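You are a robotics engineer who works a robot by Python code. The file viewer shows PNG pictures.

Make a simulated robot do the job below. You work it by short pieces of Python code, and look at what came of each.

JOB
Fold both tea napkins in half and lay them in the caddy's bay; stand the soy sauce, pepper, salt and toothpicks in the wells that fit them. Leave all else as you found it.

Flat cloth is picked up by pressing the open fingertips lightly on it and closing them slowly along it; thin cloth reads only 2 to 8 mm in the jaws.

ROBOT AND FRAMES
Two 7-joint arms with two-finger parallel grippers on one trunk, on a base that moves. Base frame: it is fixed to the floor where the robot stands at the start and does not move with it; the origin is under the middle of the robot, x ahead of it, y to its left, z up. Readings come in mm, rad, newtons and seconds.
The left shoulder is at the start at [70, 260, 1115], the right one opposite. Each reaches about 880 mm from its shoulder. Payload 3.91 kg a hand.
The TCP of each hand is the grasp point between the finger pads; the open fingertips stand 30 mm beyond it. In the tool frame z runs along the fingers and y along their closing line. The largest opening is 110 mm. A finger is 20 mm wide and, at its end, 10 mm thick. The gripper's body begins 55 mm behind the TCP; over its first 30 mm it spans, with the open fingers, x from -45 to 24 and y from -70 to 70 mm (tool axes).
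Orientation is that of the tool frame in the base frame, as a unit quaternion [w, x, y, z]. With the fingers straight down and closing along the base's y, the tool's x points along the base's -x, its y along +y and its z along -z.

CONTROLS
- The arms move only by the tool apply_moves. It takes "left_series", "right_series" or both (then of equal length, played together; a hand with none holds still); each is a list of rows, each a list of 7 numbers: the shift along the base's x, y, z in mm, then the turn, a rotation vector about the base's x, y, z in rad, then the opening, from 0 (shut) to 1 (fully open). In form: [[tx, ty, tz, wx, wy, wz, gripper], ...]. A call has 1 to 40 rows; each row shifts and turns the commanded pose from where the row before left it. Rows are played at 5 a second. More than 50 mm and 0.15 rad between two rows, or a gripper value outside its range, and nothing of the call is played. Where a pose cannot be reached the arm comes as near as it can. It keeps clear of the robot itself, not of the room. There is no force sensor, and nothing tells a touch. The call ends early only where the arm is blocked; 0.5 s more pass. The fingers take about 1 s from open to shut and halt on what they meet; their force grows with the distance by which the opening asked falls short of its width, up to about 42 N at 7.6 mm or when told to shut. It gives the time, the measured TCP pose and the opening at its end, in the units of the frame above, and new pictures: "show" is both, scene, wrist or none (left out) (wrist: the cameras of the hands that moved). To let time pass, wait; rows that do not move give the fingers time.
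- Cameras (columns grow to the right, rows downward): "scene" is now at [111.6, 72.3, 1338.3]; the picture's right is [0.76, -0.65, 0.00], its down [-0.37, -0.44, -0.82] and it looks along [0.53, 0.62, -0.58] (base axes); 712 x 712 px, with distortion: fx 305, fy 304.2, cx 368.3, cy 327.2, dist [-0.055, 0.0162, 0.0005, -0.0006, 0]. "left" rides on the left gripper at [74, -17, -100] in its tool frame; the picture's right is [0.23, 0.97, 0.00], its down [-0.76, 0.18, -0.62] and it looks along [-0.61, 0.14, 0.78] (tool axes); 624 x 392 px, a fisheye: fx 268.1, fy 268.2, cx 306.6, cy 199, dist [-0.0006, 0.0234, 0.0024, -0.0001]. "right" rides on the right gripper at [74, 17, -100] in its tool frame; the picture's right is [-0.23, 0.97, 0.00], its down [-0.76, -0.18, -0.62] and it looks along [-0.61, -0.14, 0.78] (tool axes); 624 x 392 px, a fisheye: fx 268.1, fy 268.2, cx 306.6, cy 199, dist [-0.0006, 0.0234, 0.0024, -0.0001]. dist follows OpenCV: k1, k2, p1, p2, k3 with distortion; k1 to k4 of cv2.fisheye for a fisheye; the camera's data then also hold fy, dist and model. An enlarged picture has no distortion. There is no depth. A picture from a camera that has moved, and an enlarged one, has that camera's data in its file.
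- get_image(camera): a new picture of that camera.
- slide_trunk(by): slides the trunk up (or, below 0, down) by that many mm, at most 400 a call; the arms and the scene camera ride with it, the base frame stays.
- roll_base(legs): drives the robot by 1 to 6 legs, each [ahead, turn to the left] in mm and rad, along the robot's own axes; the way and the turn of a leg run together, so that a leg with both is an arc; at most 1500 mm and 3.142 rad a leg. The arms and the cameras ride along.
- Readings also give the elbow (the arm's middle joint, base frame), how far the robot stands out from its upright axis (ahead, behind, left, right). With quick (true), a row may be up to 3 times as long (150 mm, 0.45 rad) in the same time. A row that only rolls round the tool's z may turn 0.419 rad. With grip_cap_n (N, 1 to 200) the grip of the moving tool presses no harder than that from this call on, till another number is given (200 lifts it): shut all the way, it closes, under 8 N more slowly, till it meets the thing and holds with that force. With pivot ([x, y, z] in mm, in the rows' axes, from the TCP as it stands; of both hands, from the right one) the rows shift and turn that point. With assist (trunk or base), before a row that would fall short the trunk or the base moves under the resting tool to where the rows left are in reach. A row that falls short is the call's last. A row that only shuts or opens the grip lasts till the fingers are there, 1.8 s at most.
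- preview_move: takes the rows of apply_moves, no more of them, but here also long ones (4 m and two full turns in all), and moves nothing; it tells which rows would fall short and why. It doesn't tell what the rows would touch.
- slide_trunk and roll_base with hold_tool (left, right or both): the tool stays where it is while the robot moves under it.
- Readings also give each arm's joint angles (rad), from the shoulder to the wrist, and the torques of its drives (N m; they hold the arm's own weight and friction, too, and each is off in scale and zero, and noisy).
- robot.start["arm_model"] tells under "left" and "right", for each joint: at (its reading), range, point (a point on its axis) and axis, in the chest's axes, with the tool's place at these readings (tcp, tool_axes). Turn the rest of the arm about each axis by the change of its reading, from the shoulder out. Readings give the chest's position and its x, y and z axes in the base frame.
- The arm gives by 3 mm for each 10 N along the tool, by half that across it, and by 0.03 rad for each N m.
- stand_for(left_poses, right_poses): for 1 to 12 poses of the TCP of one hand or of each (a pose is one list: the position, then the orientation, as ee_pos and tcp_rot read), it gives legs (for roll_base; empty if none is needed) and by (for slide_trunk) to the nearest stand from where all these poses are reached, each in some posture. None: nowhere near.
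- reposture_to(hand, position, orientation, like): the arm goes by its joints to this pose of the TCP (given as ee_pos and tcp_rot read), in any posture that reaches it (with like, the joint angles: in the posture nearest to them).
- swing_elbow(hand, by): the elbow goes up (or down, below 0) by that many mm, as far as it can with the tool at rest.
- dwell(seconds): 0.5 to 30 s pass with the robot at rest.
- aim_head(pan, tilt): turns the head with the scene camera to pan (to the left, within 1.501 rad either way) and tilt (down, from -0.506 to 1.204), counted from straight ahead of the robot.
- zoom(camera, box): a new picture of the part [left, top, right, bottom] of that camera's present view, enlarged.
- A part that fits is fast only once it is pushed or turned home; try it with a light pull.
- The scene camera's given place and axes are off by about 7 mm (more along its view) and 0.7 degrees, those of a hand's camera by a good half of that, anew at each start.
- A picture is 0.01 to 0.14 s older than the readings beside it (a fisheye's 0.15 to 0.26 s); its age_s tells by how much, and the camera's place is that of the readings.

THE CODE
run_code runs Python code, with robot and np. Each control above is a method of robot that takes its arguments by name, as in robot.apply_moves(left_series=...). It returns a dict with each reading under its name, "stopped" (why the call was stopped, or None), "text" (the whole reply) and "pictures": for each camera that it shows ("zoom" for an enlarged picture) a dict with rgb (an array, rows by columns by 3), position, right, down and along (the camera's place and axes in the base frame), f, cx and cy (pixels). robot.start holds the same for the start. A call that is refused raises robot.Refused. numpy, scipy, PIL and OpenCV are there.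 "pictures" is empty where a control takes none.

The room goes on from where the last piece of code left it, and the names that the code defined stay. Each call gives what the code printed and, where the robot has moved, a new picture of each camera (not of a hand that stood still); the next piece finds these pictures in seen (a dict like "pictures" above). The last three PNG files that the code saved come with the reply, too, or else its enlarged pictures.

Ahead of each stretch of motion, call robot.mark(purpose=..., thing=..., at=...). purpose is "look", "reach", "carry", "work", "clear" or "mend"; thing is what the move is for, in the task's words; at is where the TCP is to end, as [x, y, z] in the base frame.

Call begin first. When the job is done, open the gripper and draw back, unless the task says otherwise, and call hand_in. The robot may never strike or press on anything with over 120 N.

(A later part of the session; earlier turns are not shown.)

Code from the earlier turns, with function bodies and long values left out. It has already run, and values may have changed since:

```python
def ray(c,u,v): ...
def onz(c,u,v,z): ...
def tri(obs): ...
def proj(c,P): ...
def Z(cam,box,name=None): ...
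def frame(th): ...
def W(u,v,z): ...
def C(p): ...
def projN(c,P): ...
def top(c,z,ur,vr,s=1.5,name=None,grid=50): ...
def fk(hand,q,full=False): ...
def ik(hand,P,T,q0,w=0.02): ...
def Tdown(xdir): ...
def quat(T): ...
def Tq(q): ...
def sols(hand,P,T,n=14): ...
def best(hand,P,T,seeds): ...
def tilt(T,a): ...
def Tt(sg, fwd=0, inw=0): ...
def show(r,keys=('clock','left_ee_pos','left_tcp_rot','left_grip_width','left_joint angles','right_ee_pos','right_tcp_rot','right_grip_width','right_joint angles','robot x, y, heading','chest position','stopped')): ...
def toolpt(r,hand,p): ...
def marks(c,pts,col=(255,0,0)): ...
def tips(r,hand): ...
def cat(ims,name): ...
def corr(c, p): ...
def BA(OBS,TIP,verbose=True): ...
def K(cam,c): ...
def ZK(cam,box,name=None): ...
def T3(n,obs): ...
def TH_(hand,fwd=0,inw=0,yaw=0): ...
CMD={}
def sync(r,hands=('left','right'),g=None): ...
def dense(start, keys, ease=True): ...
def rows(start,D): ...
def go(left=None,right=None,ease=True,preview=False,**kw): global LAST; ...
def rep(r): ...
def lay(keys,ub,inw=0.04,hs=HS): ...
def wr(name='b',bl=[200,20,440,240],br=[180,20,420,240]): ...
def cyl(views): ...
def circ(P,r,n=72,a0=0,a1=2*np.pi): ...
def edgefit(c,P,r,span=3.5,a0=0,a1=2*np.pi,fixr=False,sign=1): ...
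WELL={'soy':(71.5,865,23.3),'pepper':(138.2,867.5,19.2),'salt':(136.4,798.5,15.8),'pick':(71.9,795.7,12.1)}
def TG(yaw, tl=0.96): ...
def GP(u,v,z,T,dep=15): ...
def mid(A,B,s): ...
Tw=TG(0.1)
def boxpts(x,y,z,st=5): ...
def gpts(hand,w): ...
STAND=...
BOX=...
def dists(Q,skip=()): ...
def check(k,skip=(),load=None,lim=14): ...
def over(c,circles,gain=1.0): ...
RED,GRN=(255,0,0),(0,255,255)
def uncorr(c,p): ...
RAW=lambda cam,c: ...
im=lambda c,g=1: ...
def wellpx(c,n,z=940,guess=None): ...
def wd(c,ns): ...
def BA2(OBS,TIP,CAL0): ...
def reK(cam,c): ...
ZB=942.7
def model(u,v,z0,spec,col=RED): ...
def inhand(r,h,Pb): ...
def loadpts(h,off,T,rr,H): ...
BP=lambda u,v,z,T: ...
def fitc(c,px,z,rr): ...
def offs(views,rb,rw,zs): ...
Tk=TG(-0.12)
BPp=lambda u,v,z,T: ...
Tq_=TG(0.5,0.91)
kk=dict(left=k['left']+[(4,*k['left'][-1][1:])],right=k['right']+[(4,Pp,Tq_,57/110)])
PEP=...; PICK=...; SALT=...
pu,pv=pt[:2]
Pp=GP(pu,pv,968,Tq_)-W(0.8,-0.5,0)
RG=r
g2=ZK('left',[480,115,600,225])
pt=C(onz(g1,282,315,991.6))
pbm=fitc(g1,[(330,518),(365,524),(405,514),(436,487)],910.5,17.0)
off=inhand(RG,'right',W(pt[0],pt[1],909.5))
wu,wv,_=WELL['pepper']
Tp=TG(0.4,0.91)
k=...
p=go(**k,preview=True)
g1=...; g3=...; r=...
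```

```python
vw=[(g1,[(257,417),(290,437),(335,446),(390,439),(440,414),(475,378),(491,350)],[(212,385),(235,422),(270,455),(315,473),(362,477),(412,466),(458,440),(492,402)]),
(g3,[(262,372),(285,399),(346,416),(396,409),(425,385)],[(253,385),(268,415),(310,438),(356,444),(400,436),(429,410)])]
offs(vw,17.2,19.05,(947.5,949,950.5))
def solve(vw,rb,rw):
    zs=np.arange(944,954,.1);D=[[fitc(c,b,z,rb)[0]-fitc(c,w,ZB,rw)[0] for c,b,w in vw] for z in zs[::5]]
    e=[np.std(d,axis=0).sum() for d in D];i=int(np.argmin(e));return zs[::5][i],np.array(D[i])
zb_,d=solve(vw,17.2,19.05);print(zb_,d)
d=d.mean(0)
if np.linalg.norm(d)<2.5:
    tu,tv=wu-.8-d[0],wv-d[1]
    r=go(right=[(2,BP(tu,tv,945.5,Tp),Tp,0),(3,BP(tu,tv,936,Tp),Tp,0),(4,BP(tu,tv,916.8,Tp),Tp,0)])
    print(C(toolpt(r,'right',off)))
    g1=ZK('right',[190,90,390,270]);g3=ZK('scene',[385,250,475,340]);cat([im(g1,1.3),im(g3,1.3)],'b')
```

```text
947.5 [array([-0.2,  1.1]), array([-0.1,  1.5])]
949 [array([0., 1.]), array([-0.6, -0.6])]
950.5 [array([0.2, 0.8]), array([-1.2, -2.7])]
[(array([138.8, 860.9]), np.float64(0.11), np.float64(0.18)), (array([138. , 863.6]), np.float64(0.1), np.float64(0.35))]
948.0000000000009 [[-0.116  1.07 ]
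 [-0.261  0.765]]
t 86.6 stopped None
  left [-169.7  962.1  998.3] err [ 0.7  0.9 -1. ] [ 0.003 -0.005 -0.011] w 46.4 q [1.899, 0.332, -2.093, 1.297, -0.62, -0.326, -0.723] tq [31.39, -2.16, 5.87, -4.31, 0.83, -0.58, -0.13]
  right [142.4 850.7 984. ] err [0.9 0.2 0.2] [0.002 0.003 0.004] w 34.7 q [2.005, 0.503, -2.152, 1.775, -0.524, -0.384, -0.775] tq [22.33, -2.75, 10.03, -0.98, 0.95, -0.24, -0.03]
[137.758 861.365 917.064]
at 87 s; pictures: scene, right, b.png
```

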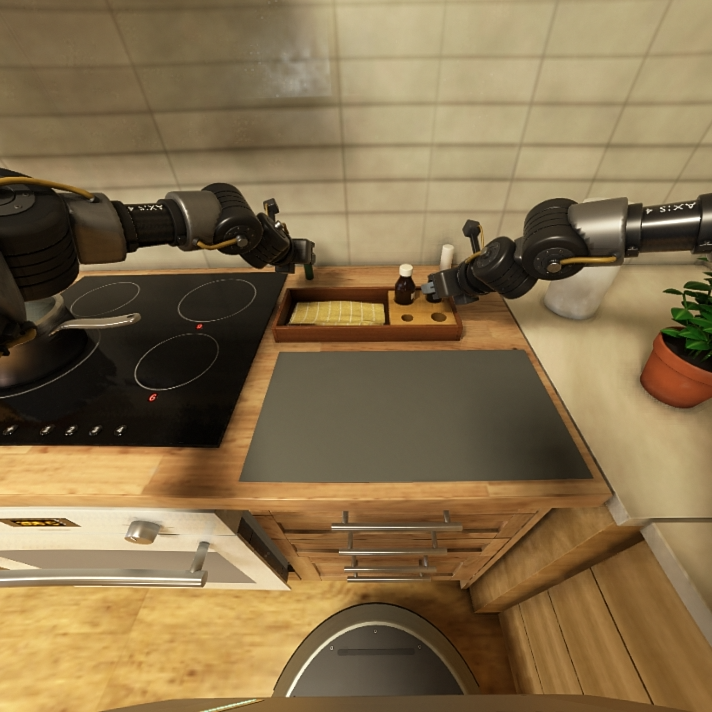

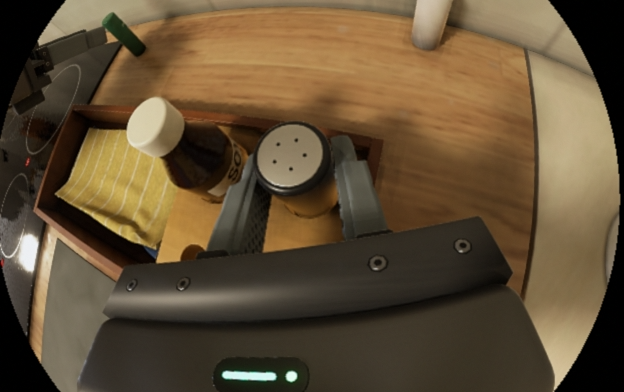

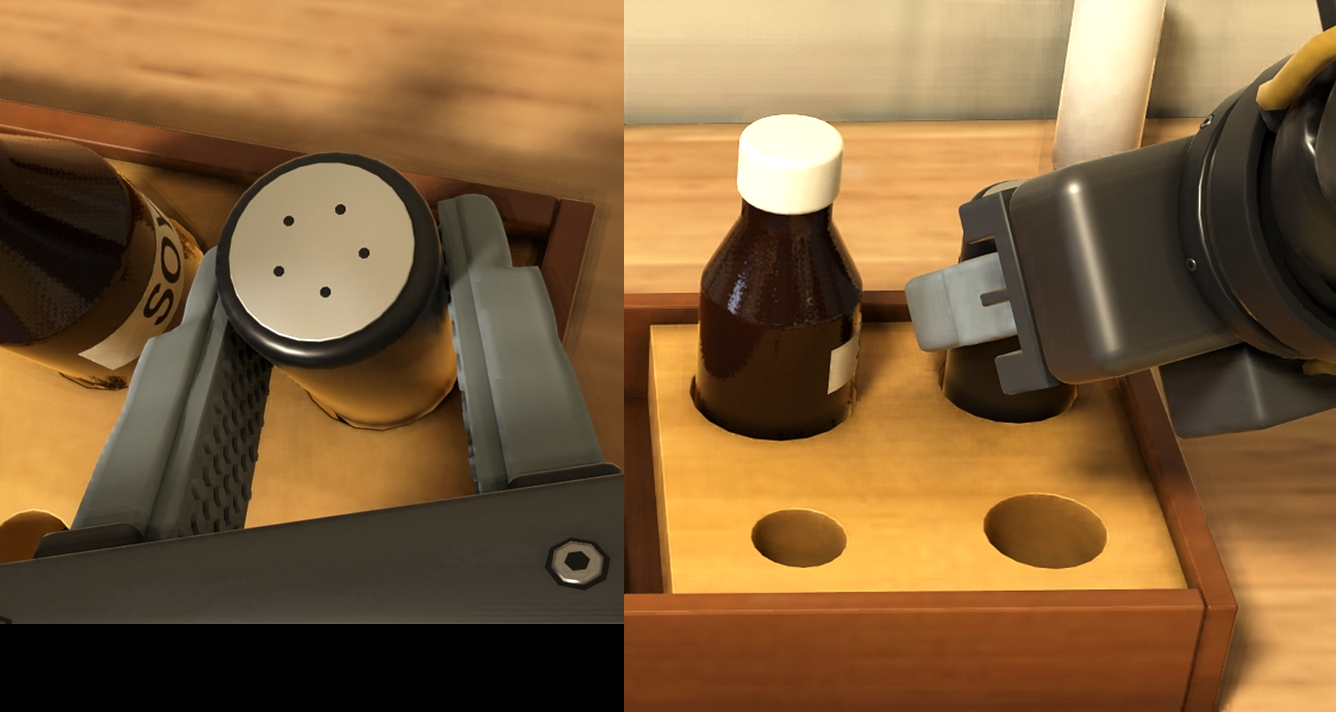

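```python
Pe=CMD['right'][0].copy()
robot.mark(purpose='clear',thing='pepper',at=(Pe-45*Tp[:,2]).tolist())
r=go(right=[(1,Pe,Tp,46/110)],ease=False)
STAND['pepper']=[137.6,862,17.5,916,999]
Tl=TG(0.15);Pl=GP(202.2,1042.6,960,Tl,17)
k=dict(right=[(4,Pe-36*Tp[:,2]+W(0,0,16),Tp,46/110),(4,W(188,880,1052),mid(Tp,Tl,.5),48/110),(4,Pl-85*Tl[:,2]+W(0,0,2),Tl,50/110),(3,Pl-45*Tl[:,2],Tl,50/110)])
kk=dict(right=k['right']+[(4,Pl,Tl,50/110)])
check(kk,lim=25);p=go(**kk,preview=True)
```

```text
t 87.3 stopped None
  left [-169.5  962.3  998. ] err [ 0.9  1.2 -1.3] [ 0.001 -0.005 -0.009] w 46.4 q [1.899, 0.332, -2.093, 1.297, -0.62, -0.326, -0.723] tq [31.44, -2.69, 5.98, -4.53, 0.83, -0.54, -0.12]
  right [141.9 850.4 982.5] err [ 0.4 -0.1 -1.3] [-0.008  0.003  0.005] w 46.2 q [2.004, 0.501, -2.152, 1.772, -0.529, -0.375, -0.771] tq [24.34, -1.06, 10.7, -0.98, 0.98, -0.48, -0.01]
{('right', 'soy'): (6.9, 0), ('right', 'pepper'): (2.7, 1), ('right', 'salt'): (10.7, 16), ('right', 'cap'): (14.9, 0), ('right', 'back'): (20.9, 0), ('right', 'rw'): (13.0, 0), ('right', 'block'): (18.8, 0), ('right', 'wall'): (12.0, 18), 'hands': (211.0, 0)}
right 19 max step 25.2 0.042
every row is in reach
at 87 s; pictures: scene, right
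```

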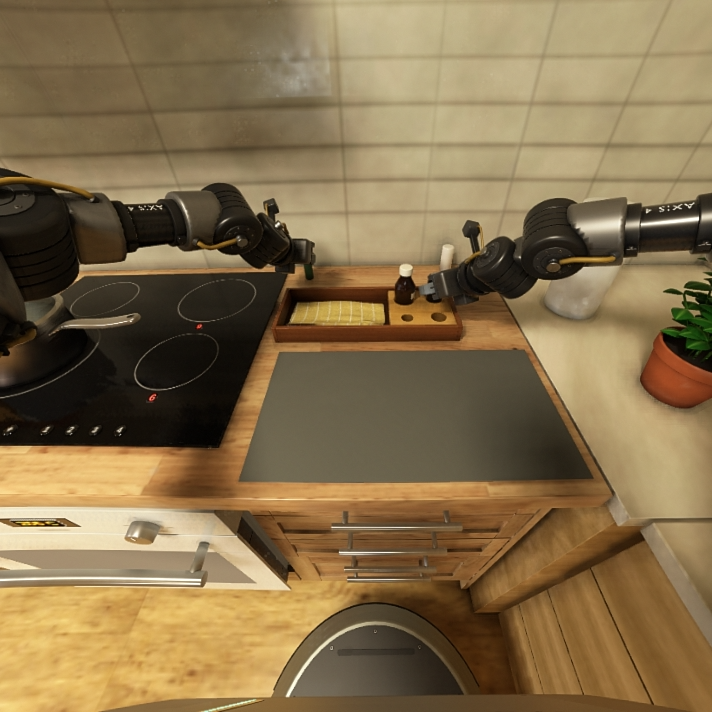

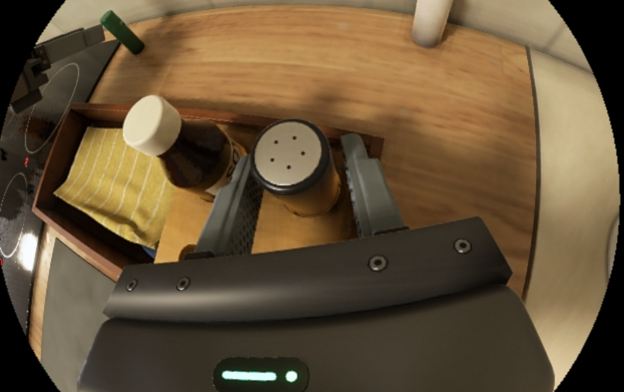

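```python
k=dict(right=[(2,Pe-13*Tp[:,2]+W(0,0,7),Tp,46/110),(2,Pe-38*Tp[:,2]+W(0,0,20),Tp,46/110),(4,W(188,880,1054),mid(Tp,Tl,.5),48/110),(4,Pl-85*Tl[:,2]+W(0,0,2),Tl,50/110),(3,Pl-45*Tl[:,2],Tl,50/110)])
check(k,lim=12)
robot.mark(purpose='reach',thing='salt',at=Pl.tolist())
r=go(**k)
g1=ZK('right',[210,50,390,230]);g3=ZK('scene',[370,220,490,340])
cat([over(g1,model(202.2,1042.6,909.5,SALT),1.0),im(g3)],'a')
```

```text
{('right', 'soy'): (7.3, 0), ('right', 'pepper'): (4.3, 2), 'hands': (211.1, 0)}
t 90.7 stopped None
  left [-169.4  962.4  998. ] err [ 1.   1.2 -1.3] [ 0.001 -0.005 -0.009] w 46.4 q [1.899, 0.332, -2.093, 1.297, -0.618, -0.328, -0.723] tq [31.19, -2.3, 5.85, -4.57, 0.88, -0.52, -0.13]
  right [209.8 992.3 994.6] err [-0. -0. -1.] [-0.005  0.003 -0.002] w 49.9 q [1.874, 0.36, -2.142, 1.15, -0.527, -0.188, -0.831] tq [28.39, -1.5, 8.92, -1.67, 1.21, -0.53, 0.0]
at 91 s; pictures: scene, right, a.png
```

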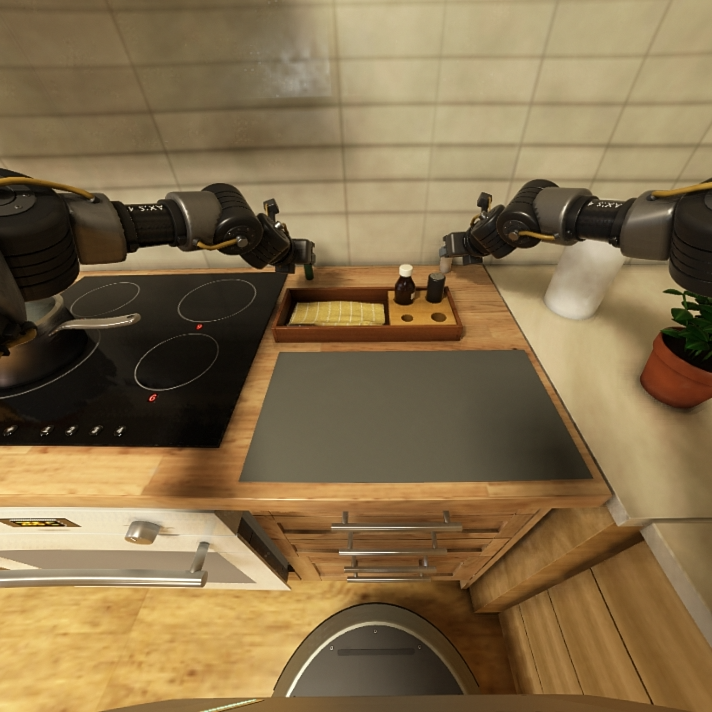

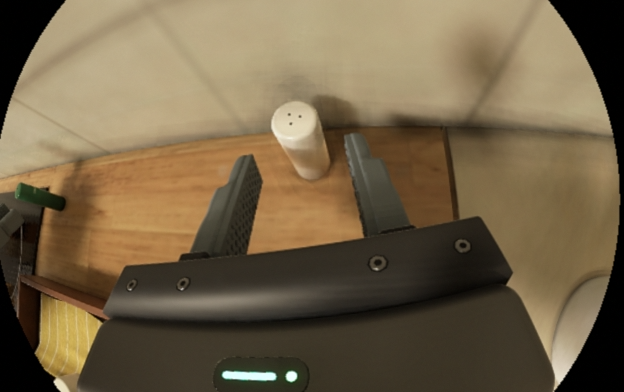

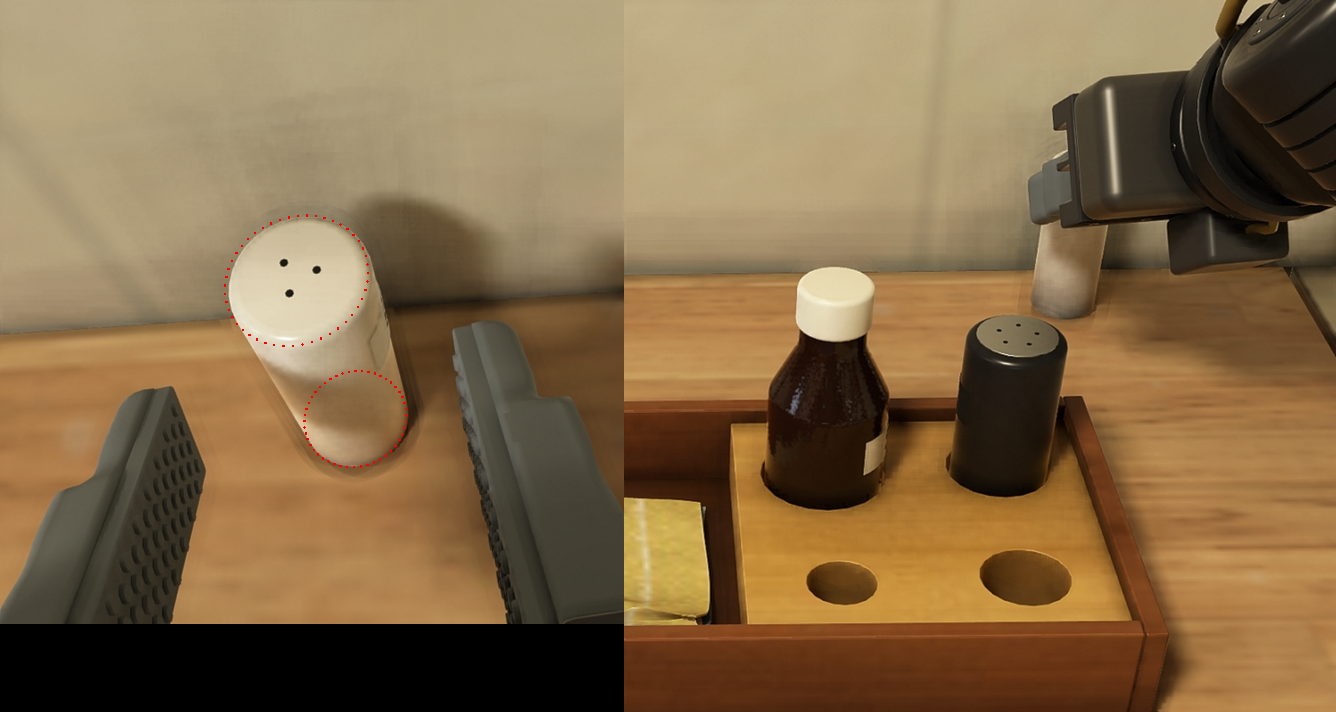

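```python
pt=C(onz(g1,296.7,275.3,980.6));print(pt,'wall',C(onz(g1,430,305,909.5)))
su,sv=pt[:2]
Pl=GP(su,sv,960.5,Tl,17)
r=go(right=[(5,Pl,Tl,50/110),(1,Pl,Tl,0)],grip_cap_n=20)
RG=r
g1=ZK('right',[230,100,370,240])
cat([over(g1,model(su,sv,909.5,SALT),1.0)],'a')
```

```text
[ 202.706 1042.748  980.6  ] wall [ 223.271 1076.179  909.5  ]
t 94.0 stopped None
  left [-169.5  962.4  998. ] err [ 0.8  1.3 -1.3] [ 0.001 -0.005 -0.009] w 46.4 q [1.899, 0.332, -2.093, 1.297, -0.618, -0.328, -0.723] tq [31.14, -2.47, 5.92, -4.32, 0.86, -0.55, -0.12]
  right [ 205.5 1029.5  968.9] err [ 0.7  0.6 -1.3] [-0.002  0.002  0.   ] w 27.6 q [1.773, 0.26, -2.15, 0.892, -0.468, -0.086, -0.895] tq [28.91, 0.2, 7.69, -1.68, 0.98, -0.35, 0.02]
at 94 s; pictures: scene, right, a.png
```

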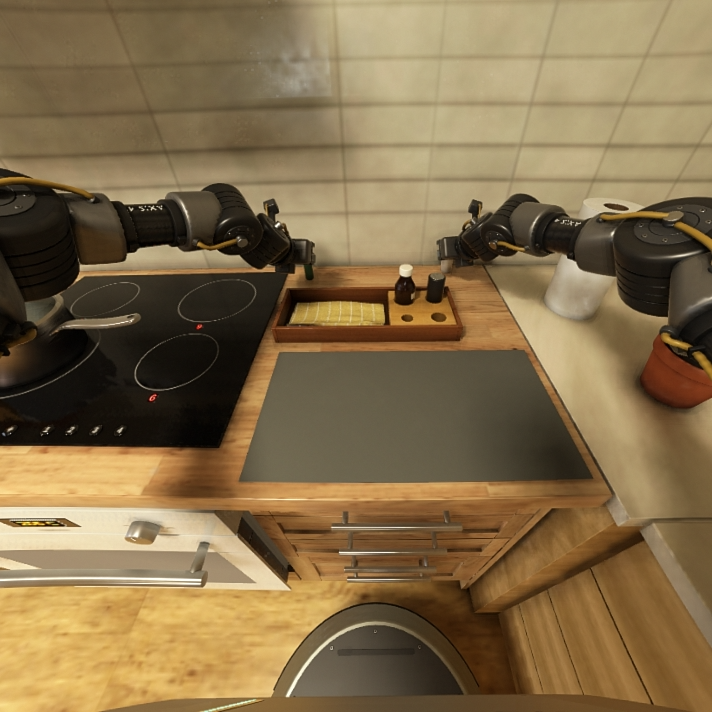

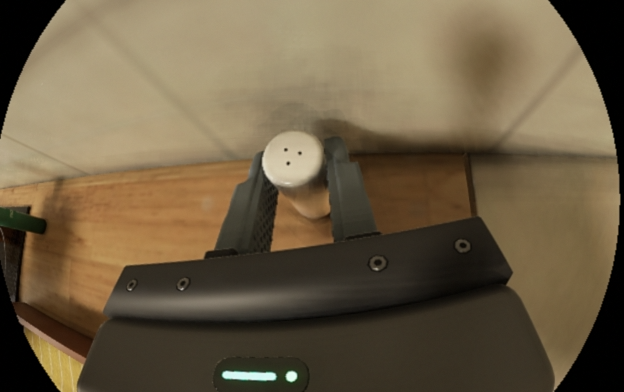

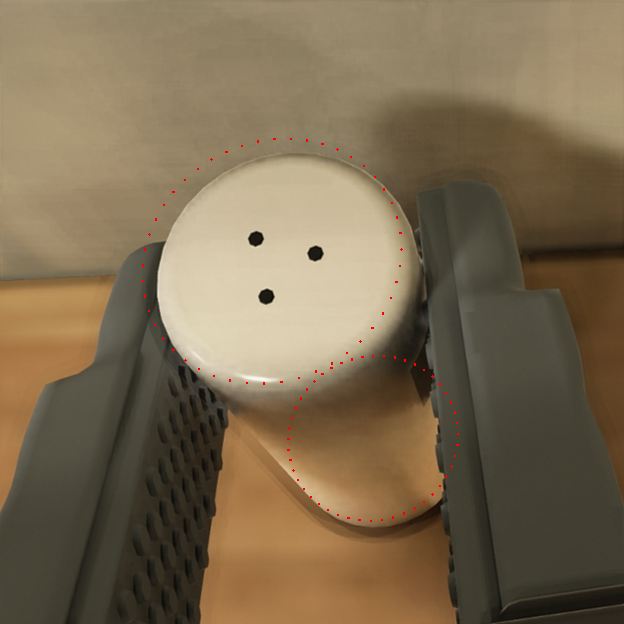

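```python
pt=C(onz(g1,279,263,980.6));print(pt)
off=inhand(RG,'right',W(pt[0],pt[1],909.5));print(off)
wu,wv,_=WELL['salt'];Tp=TG(0.35)
k=dict(right=[(4,BP(205,1025,950,Tl),Tl,0),(4,BP(212,915,978,Tl),Tl,0),(4,BP(190,812,975,mid(Tl,Tp,.6)),mid(Tl,Tp,.6),0),(3,BP(wu+4,wv-1,962,Tp),Tp,0),(3,BP(wu-.6,wv-.8,948.5,Tp),Tp,0)])
check(k,skip=('salt',),load=loadpts('right',off,Tl,14.3,71),lim=22);p=go(**k,preview=True)
if 'every row' in p['text']:
    robot.mark(purpose='carry',thing='salt',at=BP(wu,wv,916,Tp).tolist())
    r=go(**k)
    g1=ZK('right',[265,160,355,250]);g3=ZK('scene',[405,280,470,345])
    pb=toolpt(r,'right',off);print('bottom',C(pb))
    cat([over(g1,[(pb,14.1,RED),(W(wu,wv,ZB),15.6,GRN)],1.1),over(g3,[(pb,14.1,RED),(W(wu,wv,ZB),15.6,GRN)],1.1)],'a')
    cat([im(g1,1.1),im(g3,1.1)],'b')
```

```text
[ 204.077 1041.509  980.6  ]
[-41.689   0.56   43.99 ]
{('right', 'wall'): (14.6, 0), ('load', 'front'): (14.2, 17), ('load', 'rw'): (17.8, 15), ('load', 'block'): (5.5, 17), ('load', 'counter'): (4.5, 0), 'hands': (228.1, 17)}
right 18 max step 34.8 0.039
every row is in reach
t 98.1 stopped None
  left [-169.4  962.4  998.1] err [ 1.   1.2 -1.2] [ 0.001 -0.005 -0.009] w 46.4 q [1.901, 0.332, -2.093, 1.297, -0.62, -0.326, -0.723] tq [30.66, -2.36, 5.94, -4.28, 0.81, -0.54, -0.13]
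  right [ 139.8  783.8 1007. ] err [ 0.7  0.9 -0.9] [-0.004 -0.     0.002] w 27.6 q [2.073, 0.545, -2.087, 2.061, -0.709, -0.592, -0.541] tq [21.2, -2.12, 10.42, -1.17, 0.93, -0.64, -0.08]
bottom [136.161 795.143 947.576]
at 98 s; pictures: scene, right, a.png, b.png
```

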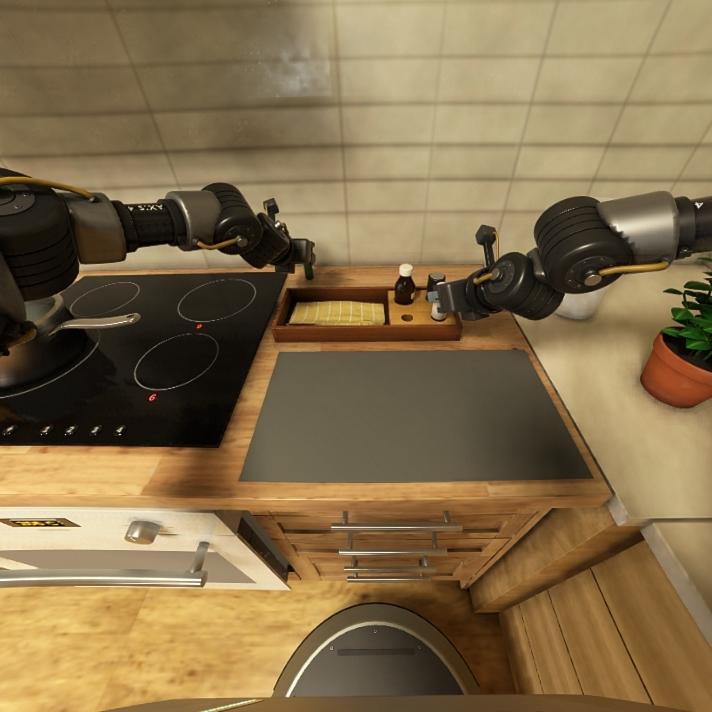

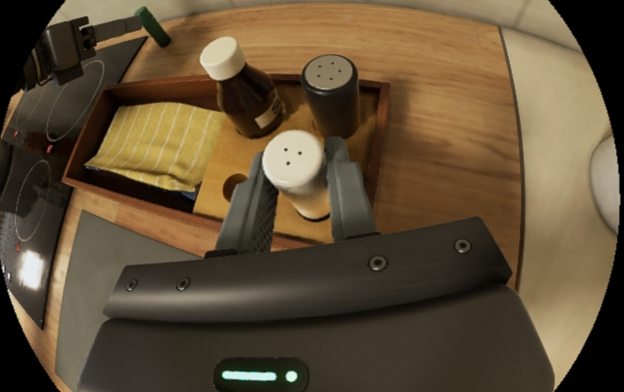

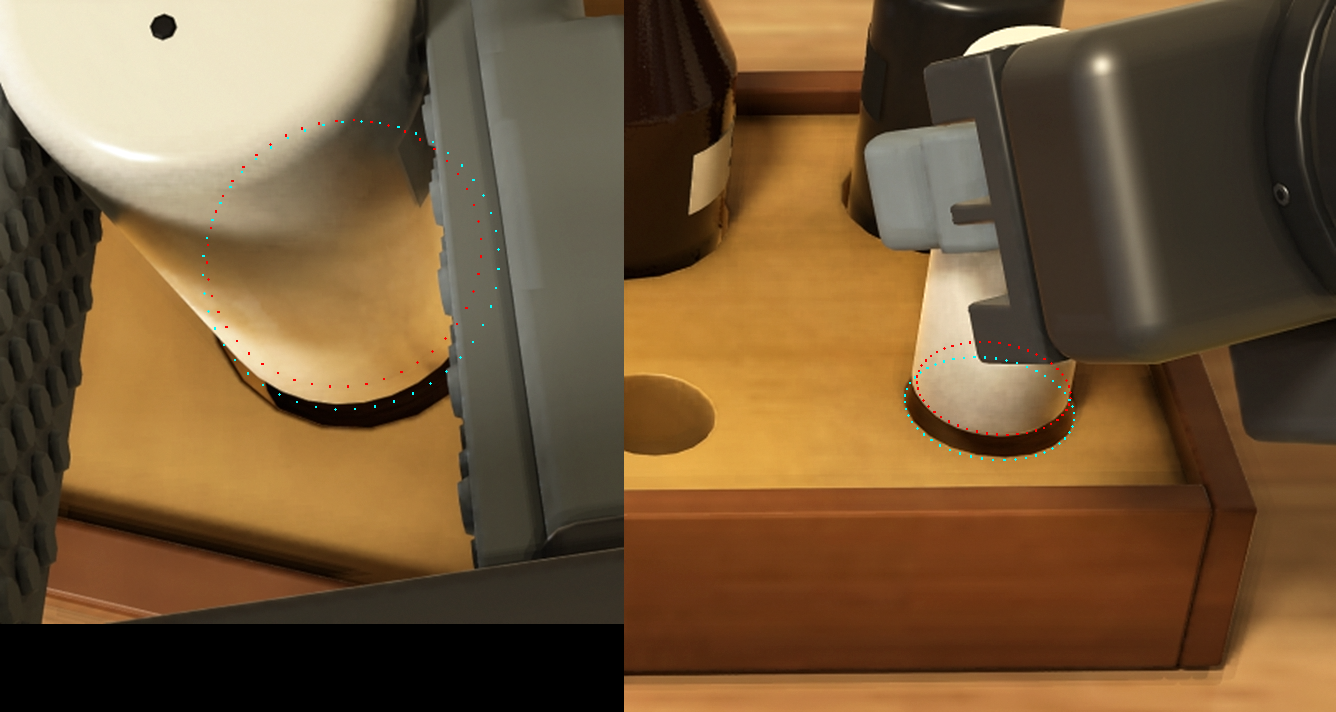

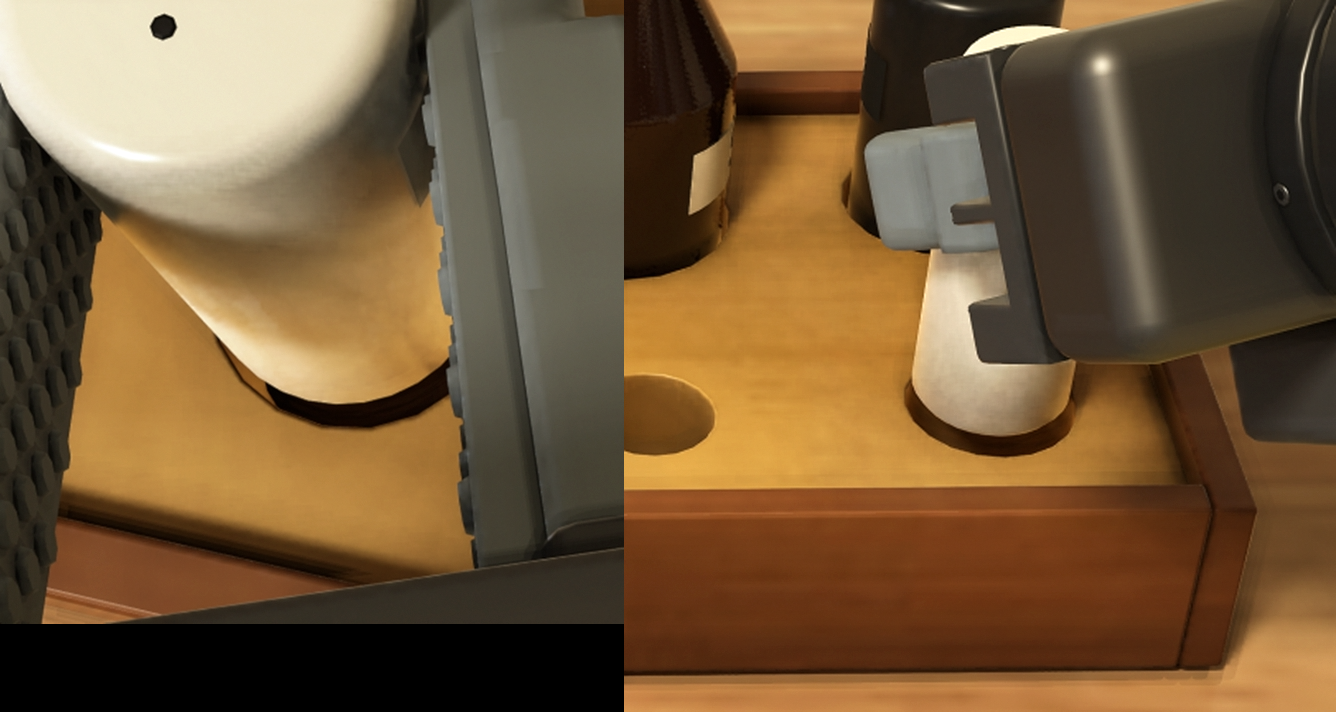

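```python
vw=[(g1,[(240,363),(267,384),(300,399),(340,404),(385,397),(420,382),(447,362)],[(218,340),(240,378),(280,411),(325,426),(370,427),(415,415),(447,397)]),
(g3,[(289,382),(305,411),(340,431),(376,436),(416,429),(444,407)],[(281,398),(296,426),(335,450),(380,456),(420,448),(450,420)])]
offs(vw,14.0,15.6,(946,947.5,949))
zb_,d=solve(vw,14.0,15.6);print(zb_,d)
d=d.mean(0)
if np.linalg.norm(d)<2.5:
    tu,tv=wu-.6-d[0],wv-.8-d[1]
    r=go(right=[(2,BP(tu,tv,945.5,Tp),Tp,0),(3,BP(tu,tv,936,Tp),Tp,0),(4,BP(tu,tv,917.5,Tp),Tp,0)])
    print(C(toolpt(r,'right',off)))
    g1=ZK('right',[190,90,390,270]);g3=ZK('scene',[385,255,475,345]);cat([im(g1,1.1),im(g3,1.1)],'b')
```

```text
946 [array([-0.6,  0. ]), array([-0.2,  0.1])]
947.5 [array([-0.3, -0.2]), array([-0.7, -1.8])]
949 [array([ 0. , -0.5]), array([-1.3, -3.6])]
[(array([137.1, 793.5]), np.float64(0.05), np.float64(0.14)), (array([136.3, 796.4]), np.float64(0.15), np.float64(0.24))]
946.0000000000005 [[-0.582  0.002]
 [-0.209  0.094]]
t 100.2 stopped None
  left [-169.6  962.   998.5] err [ 0.8  0.8 -0.8] [ 0.001 -0.005 -0.009] w 46.4 q [1.901, 0.332, -2.093, 1.297, -0.62, -0.326, -0.723] tq [30.73, -2.51, 6.1, -4.19, 0.82, -0.53, -0.14]
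  right [140.6 783.3 978.2] err [1.2 0.4 1.3] [ 0.001 -0.001  0.001] w 27.6 q [2.005, 0.548, -2.096, 2.063, -0.667, -0.658, -0.585] tq [19.83, -1.56, 9.02, -0.46, 0.76, -0.4, -0.04]
[137.045 794.901 918.827]
at 100 s; pictures: scene, right, b.png
```

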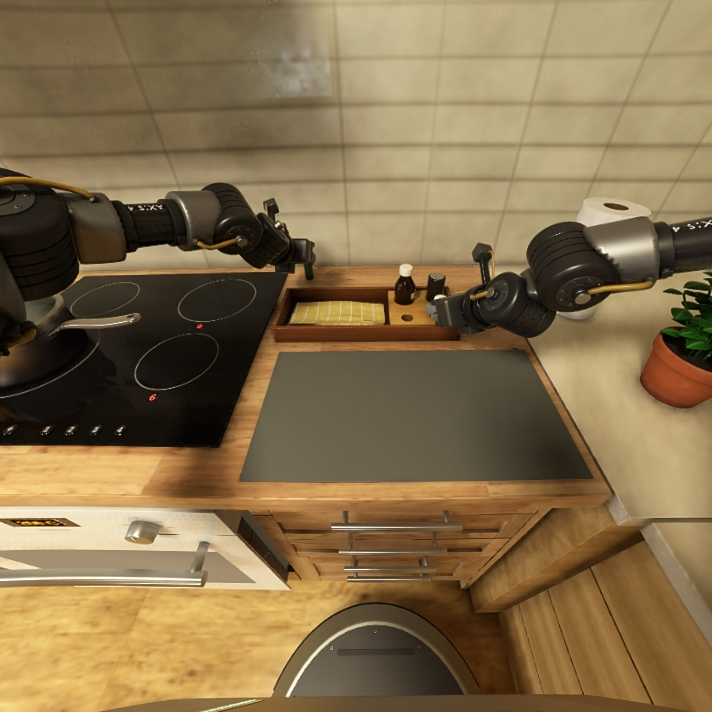

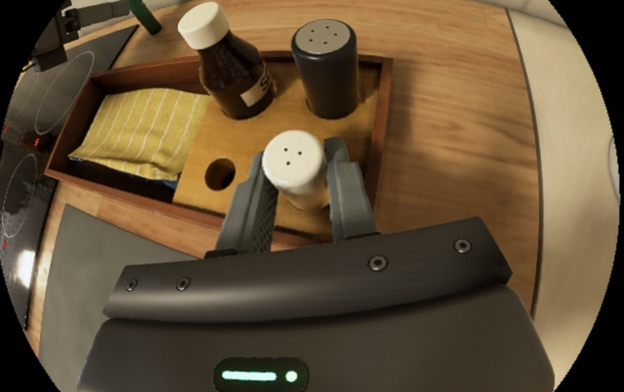

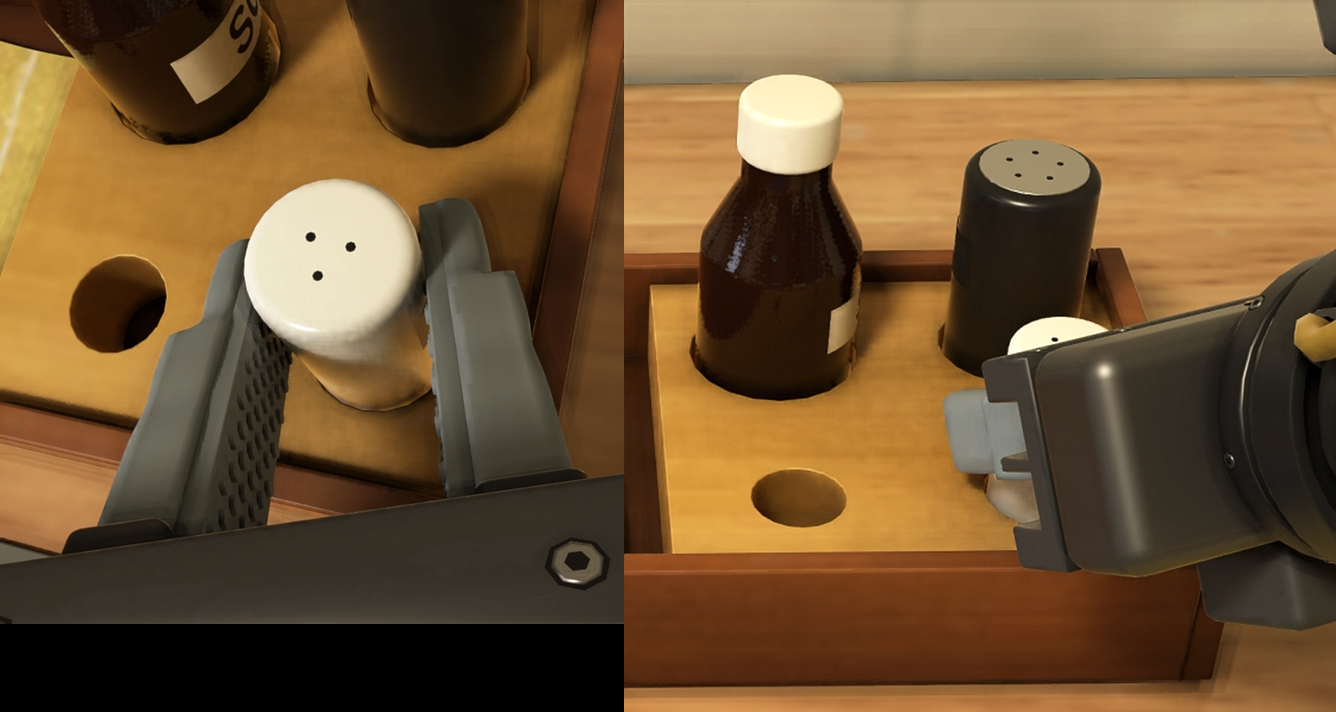

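```python
Pe=CMD['right'][0]+W(0,0,1)
robot.mark(purpose='clear',thing='salt',at=W(250,700,1070).tolist())
r=go(right=[(1,Pe,Tp,44/110)],ease=False)
STAND['salt']=[136,795.3,14.3,916,988]
Pk=GP(-163.6,1013,962.5,Tk,16)
k=dict(right=[(2,Pe-13*Tp[:,2]+W(0,0,5),Tp,44/110),(2,Pe-40*Tp[:,2]+W(0,0,14),Tp,44/110),(6,W(245,700,1075),TG(.3),70/110)],
 left=[(4,*CMD['left']),(6,Pk,Tk,46/110)])
check(k,lim=14);p=go(**k,preview=True)
if 'every row' in p['text']:
    robot.mark(purpose='reach',thing='toothpicks',at=Pk.tolist())
    r=go(**k)
    r=go(left=[(1,Pk,Tk,0)],grip_cap_n=15,ease=False)
    RG=r
    g1=ZK('left',[250,110,370,230]);g3=ZK('scene',[370,240,490,360])
    cat([over(g1,model(-162.8,1014,909.5,PICK),1.3),im(g3)],'a')
```

```text
t 101.0 stopped None
  left [-169.6  962.3  998.1] err [ 0.8  1.1 -1.2] [ 0.001 -0.005 -0.009] w 46.4 q [1.901, 0.332, -2.093, 1.297, -0.62, -0.326, -0.723] tq [31.71, -2.28, 5.98, -4.08, 0.84, -0.55, -0.12]
  right [140.7 783.4 977.9] err [1.2 0.6 0. ] [ 0.001 -0.001  0.001] w 43.7 q [2.005, 0.548, -2.096, 2.063, -0.668, -0.658, -0.585] tq [21.82, -1.83, 10.29, -0.69, 0.81, -0.61, -0.03]
{('left', 'pick'): (11.8, 9), ('right', 'salt'): (6.7, 1), ('right', 'rw'): (8.5, 0), ('right', 'block'): (13.6, 0), 'hands': (230.0, 0)}
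left 10 max step 11.5 0.0
right 10 max step 27.8 0.012
every row is in reach
t 103.5 stopped None
  left [-164.1  999.1  971.6] err [ 1.1 -0.9 -0.1] [ 0.001 -0.005 -0.009] w 46.4 q [1.806, 0.246, -2.107, 1.066, -0.546, -0.243, -0.801] tq [33.45, -1.9, 5.09, -4.28, 0.84, -0.54, -0.12]
  right [ 245.8  700.3 1073.4] err [ 0.8  0.3 -1.6] [0.    0.007 0.006] w 69.9 q [2.368, 0.876, -2.103, 2.367, -0.881, -0.454, -0.464] tq [14.91, -7.28, 9.16, -1.72, 0.66, -0.68, -0.1]
t 105.9 stopped None
  left [-164.2  998.9  971.9] err [ 0.9 -1.1  0.2] [ 0.003 -0.005 -0.011] w 20.8 q [1.806, 0.246, -2.105, 1.068, -0.546, -0.244, -0.801] tq [32.66, -1.81, 5.25, -4.15, 0.8, -0.48, -0.04]
  right [ 246.   700.4 1073.2] err [ 1.   0.4 -1.8] [0.    0.007 0.006] w 69.9 q [2.368, 0.876, -2.103, 2.367, -0.881, -0.456, -0.464] tq [15.21, -8.13, 9.27, -1.55, 0.72, -0.66, -0.05]
at 106 s; pictures: scene, right, left, a.png
```

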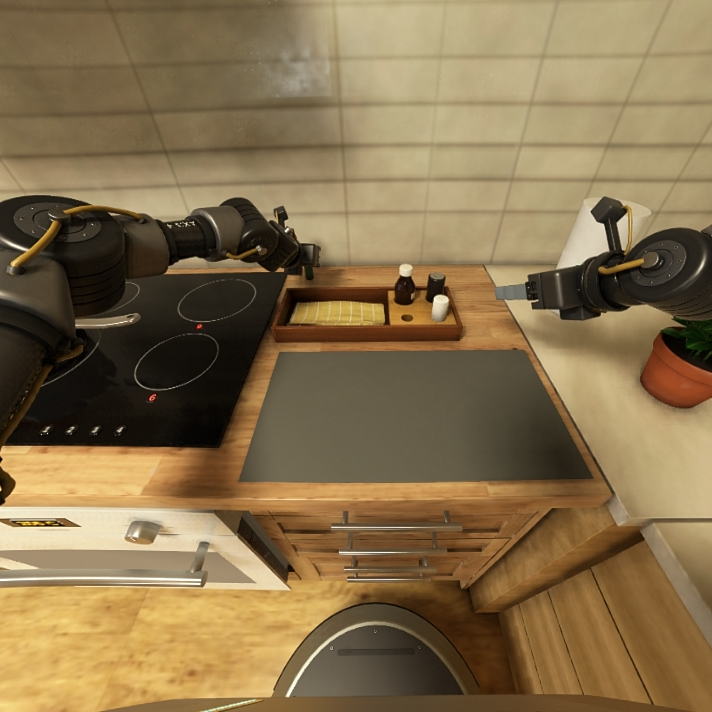

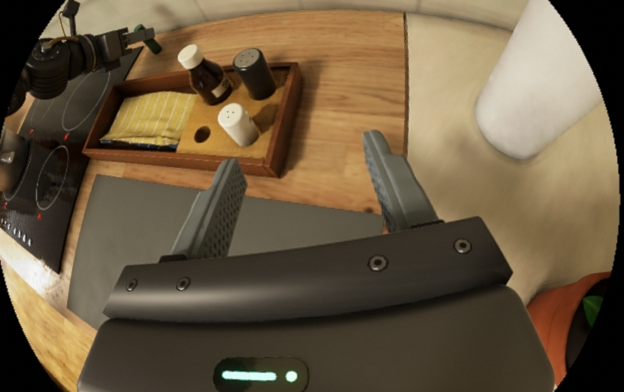

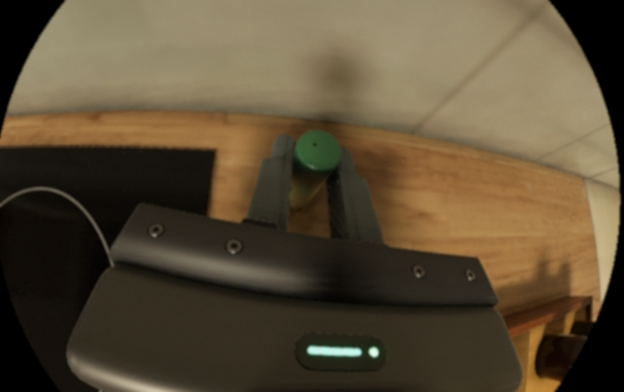

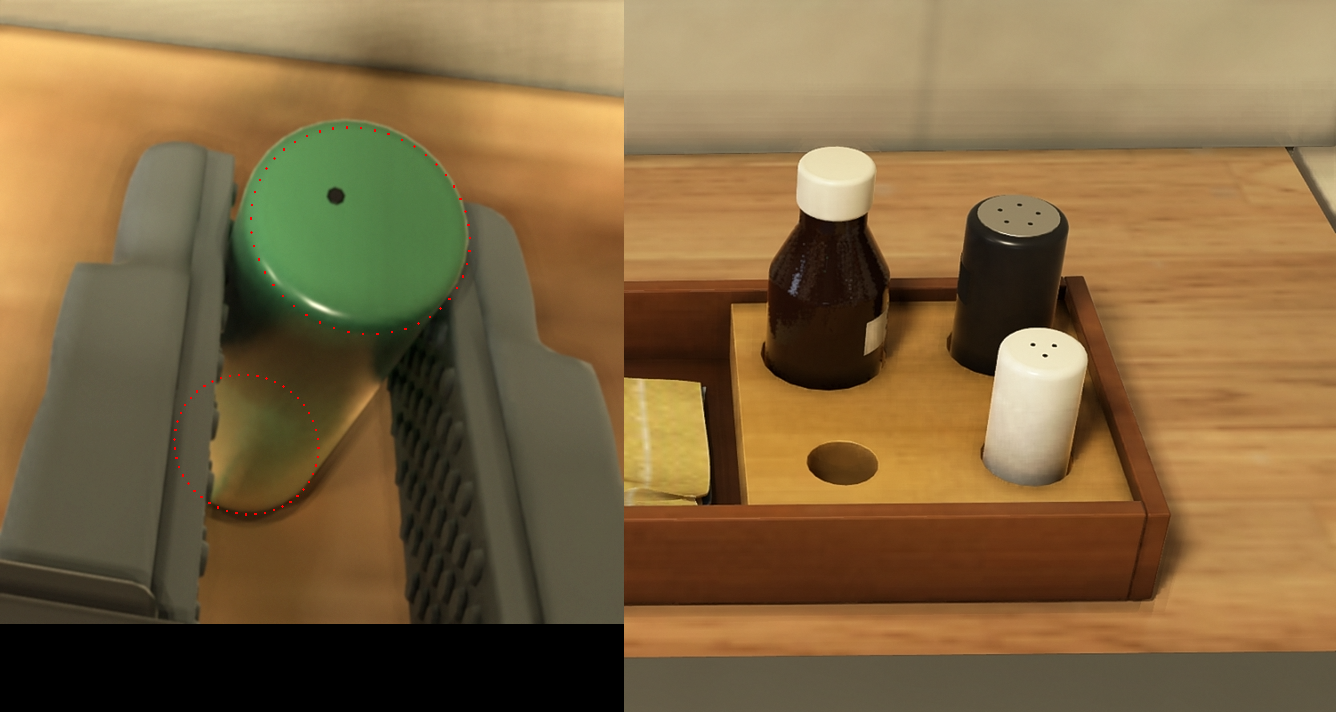

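```python
print('right elbow',C(np.array(r['right_elbow'])))
off=inhand(RG,'left',W(-163.2,1014,909.5));print(off)
wu,wv,_=WELL['pick'];Tp=TG(-0.42)
k=dict(left=[(4,BP(-158,1005,955,Tk),Tk,0),(5,BP(-75,885,982,mid(Tk,Tp,.45)),mid(Tk,Tp,.45),0),(4,BP(28,802,976,mid(Tk,Tp,.9)),mid(Tk,Tp,.9),0),(3,BP(wu-3,wv-1,961,Tp),Tp,0),(3,BP(wu-1,wv,948.5,Tp),Tp,0)])
check(k,skip=('pick',),load=loadpts('left',off,Tk,10.7,74),lim=25);p=go(**k,preview=True)
if 'every row' in p['text']:
    robot.mark(purpose='carry',thing='toothpicks',at=BP(wu,wv,916,Tp).tolist())
    r=go(**k)
    g1=ZK('left',[265,155,345,235]);g2=ZK('right',[172,100,232,160]);g3=ZK('scene',[380,288,435,343],'c')
    pb=toolpt(r,'left',off);print('bottom',C(pb))
    cc=[(pb,10.6,RED),(W(wu,wv,ZB),12.05,GRN)]
    cat([over(g1,cc,1.3),over(g2,cc,1.2)],'a')
    cat([im(g1,1.3),im(g2,1.2)],'b')
```

```text
right elbow [ 531.999  429.44  1291.9  ]
[-42.61   -1.23   48.024]
{('left', 'soy'): (24.4, 18), ('load', 'front'): (16.9, 17), ('load', 'block'): (5.5, 18), ('load', 'counter'): (4.0, 0), 'hands': (76.3, 18)}
left 19 max step 37.9 0.04
every row is in reach
t 110.1 stopped None
  left [  66.1  779.6 1012.8] err [ 0.1 -0.1  1.9] [-0.006 -0.001 -0.002] w 20.8 q [2.021, 0.016, -1.944, 1.735, -0.873, -0.536, -0.298] tq [25.43, -0.24, 5.58, -4.69, 0.43, -0.69, -0.15]
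  right [ 246.   700.4 1073.2] err [ 1.   0.4 -1.8] [0.    0.007 0.006] w 69.9 q [2.368, 0.876, -2.103, 2.367, -0.881, -0.456, -0.464] tq [15.45, -7.75, 9.24, -1.51, 0.71, -0.67, -0.03]
bottom [ 71.125 793.312 950.277]
at 110 s; pictures: scene, left, c.png, a.png, b.png
```

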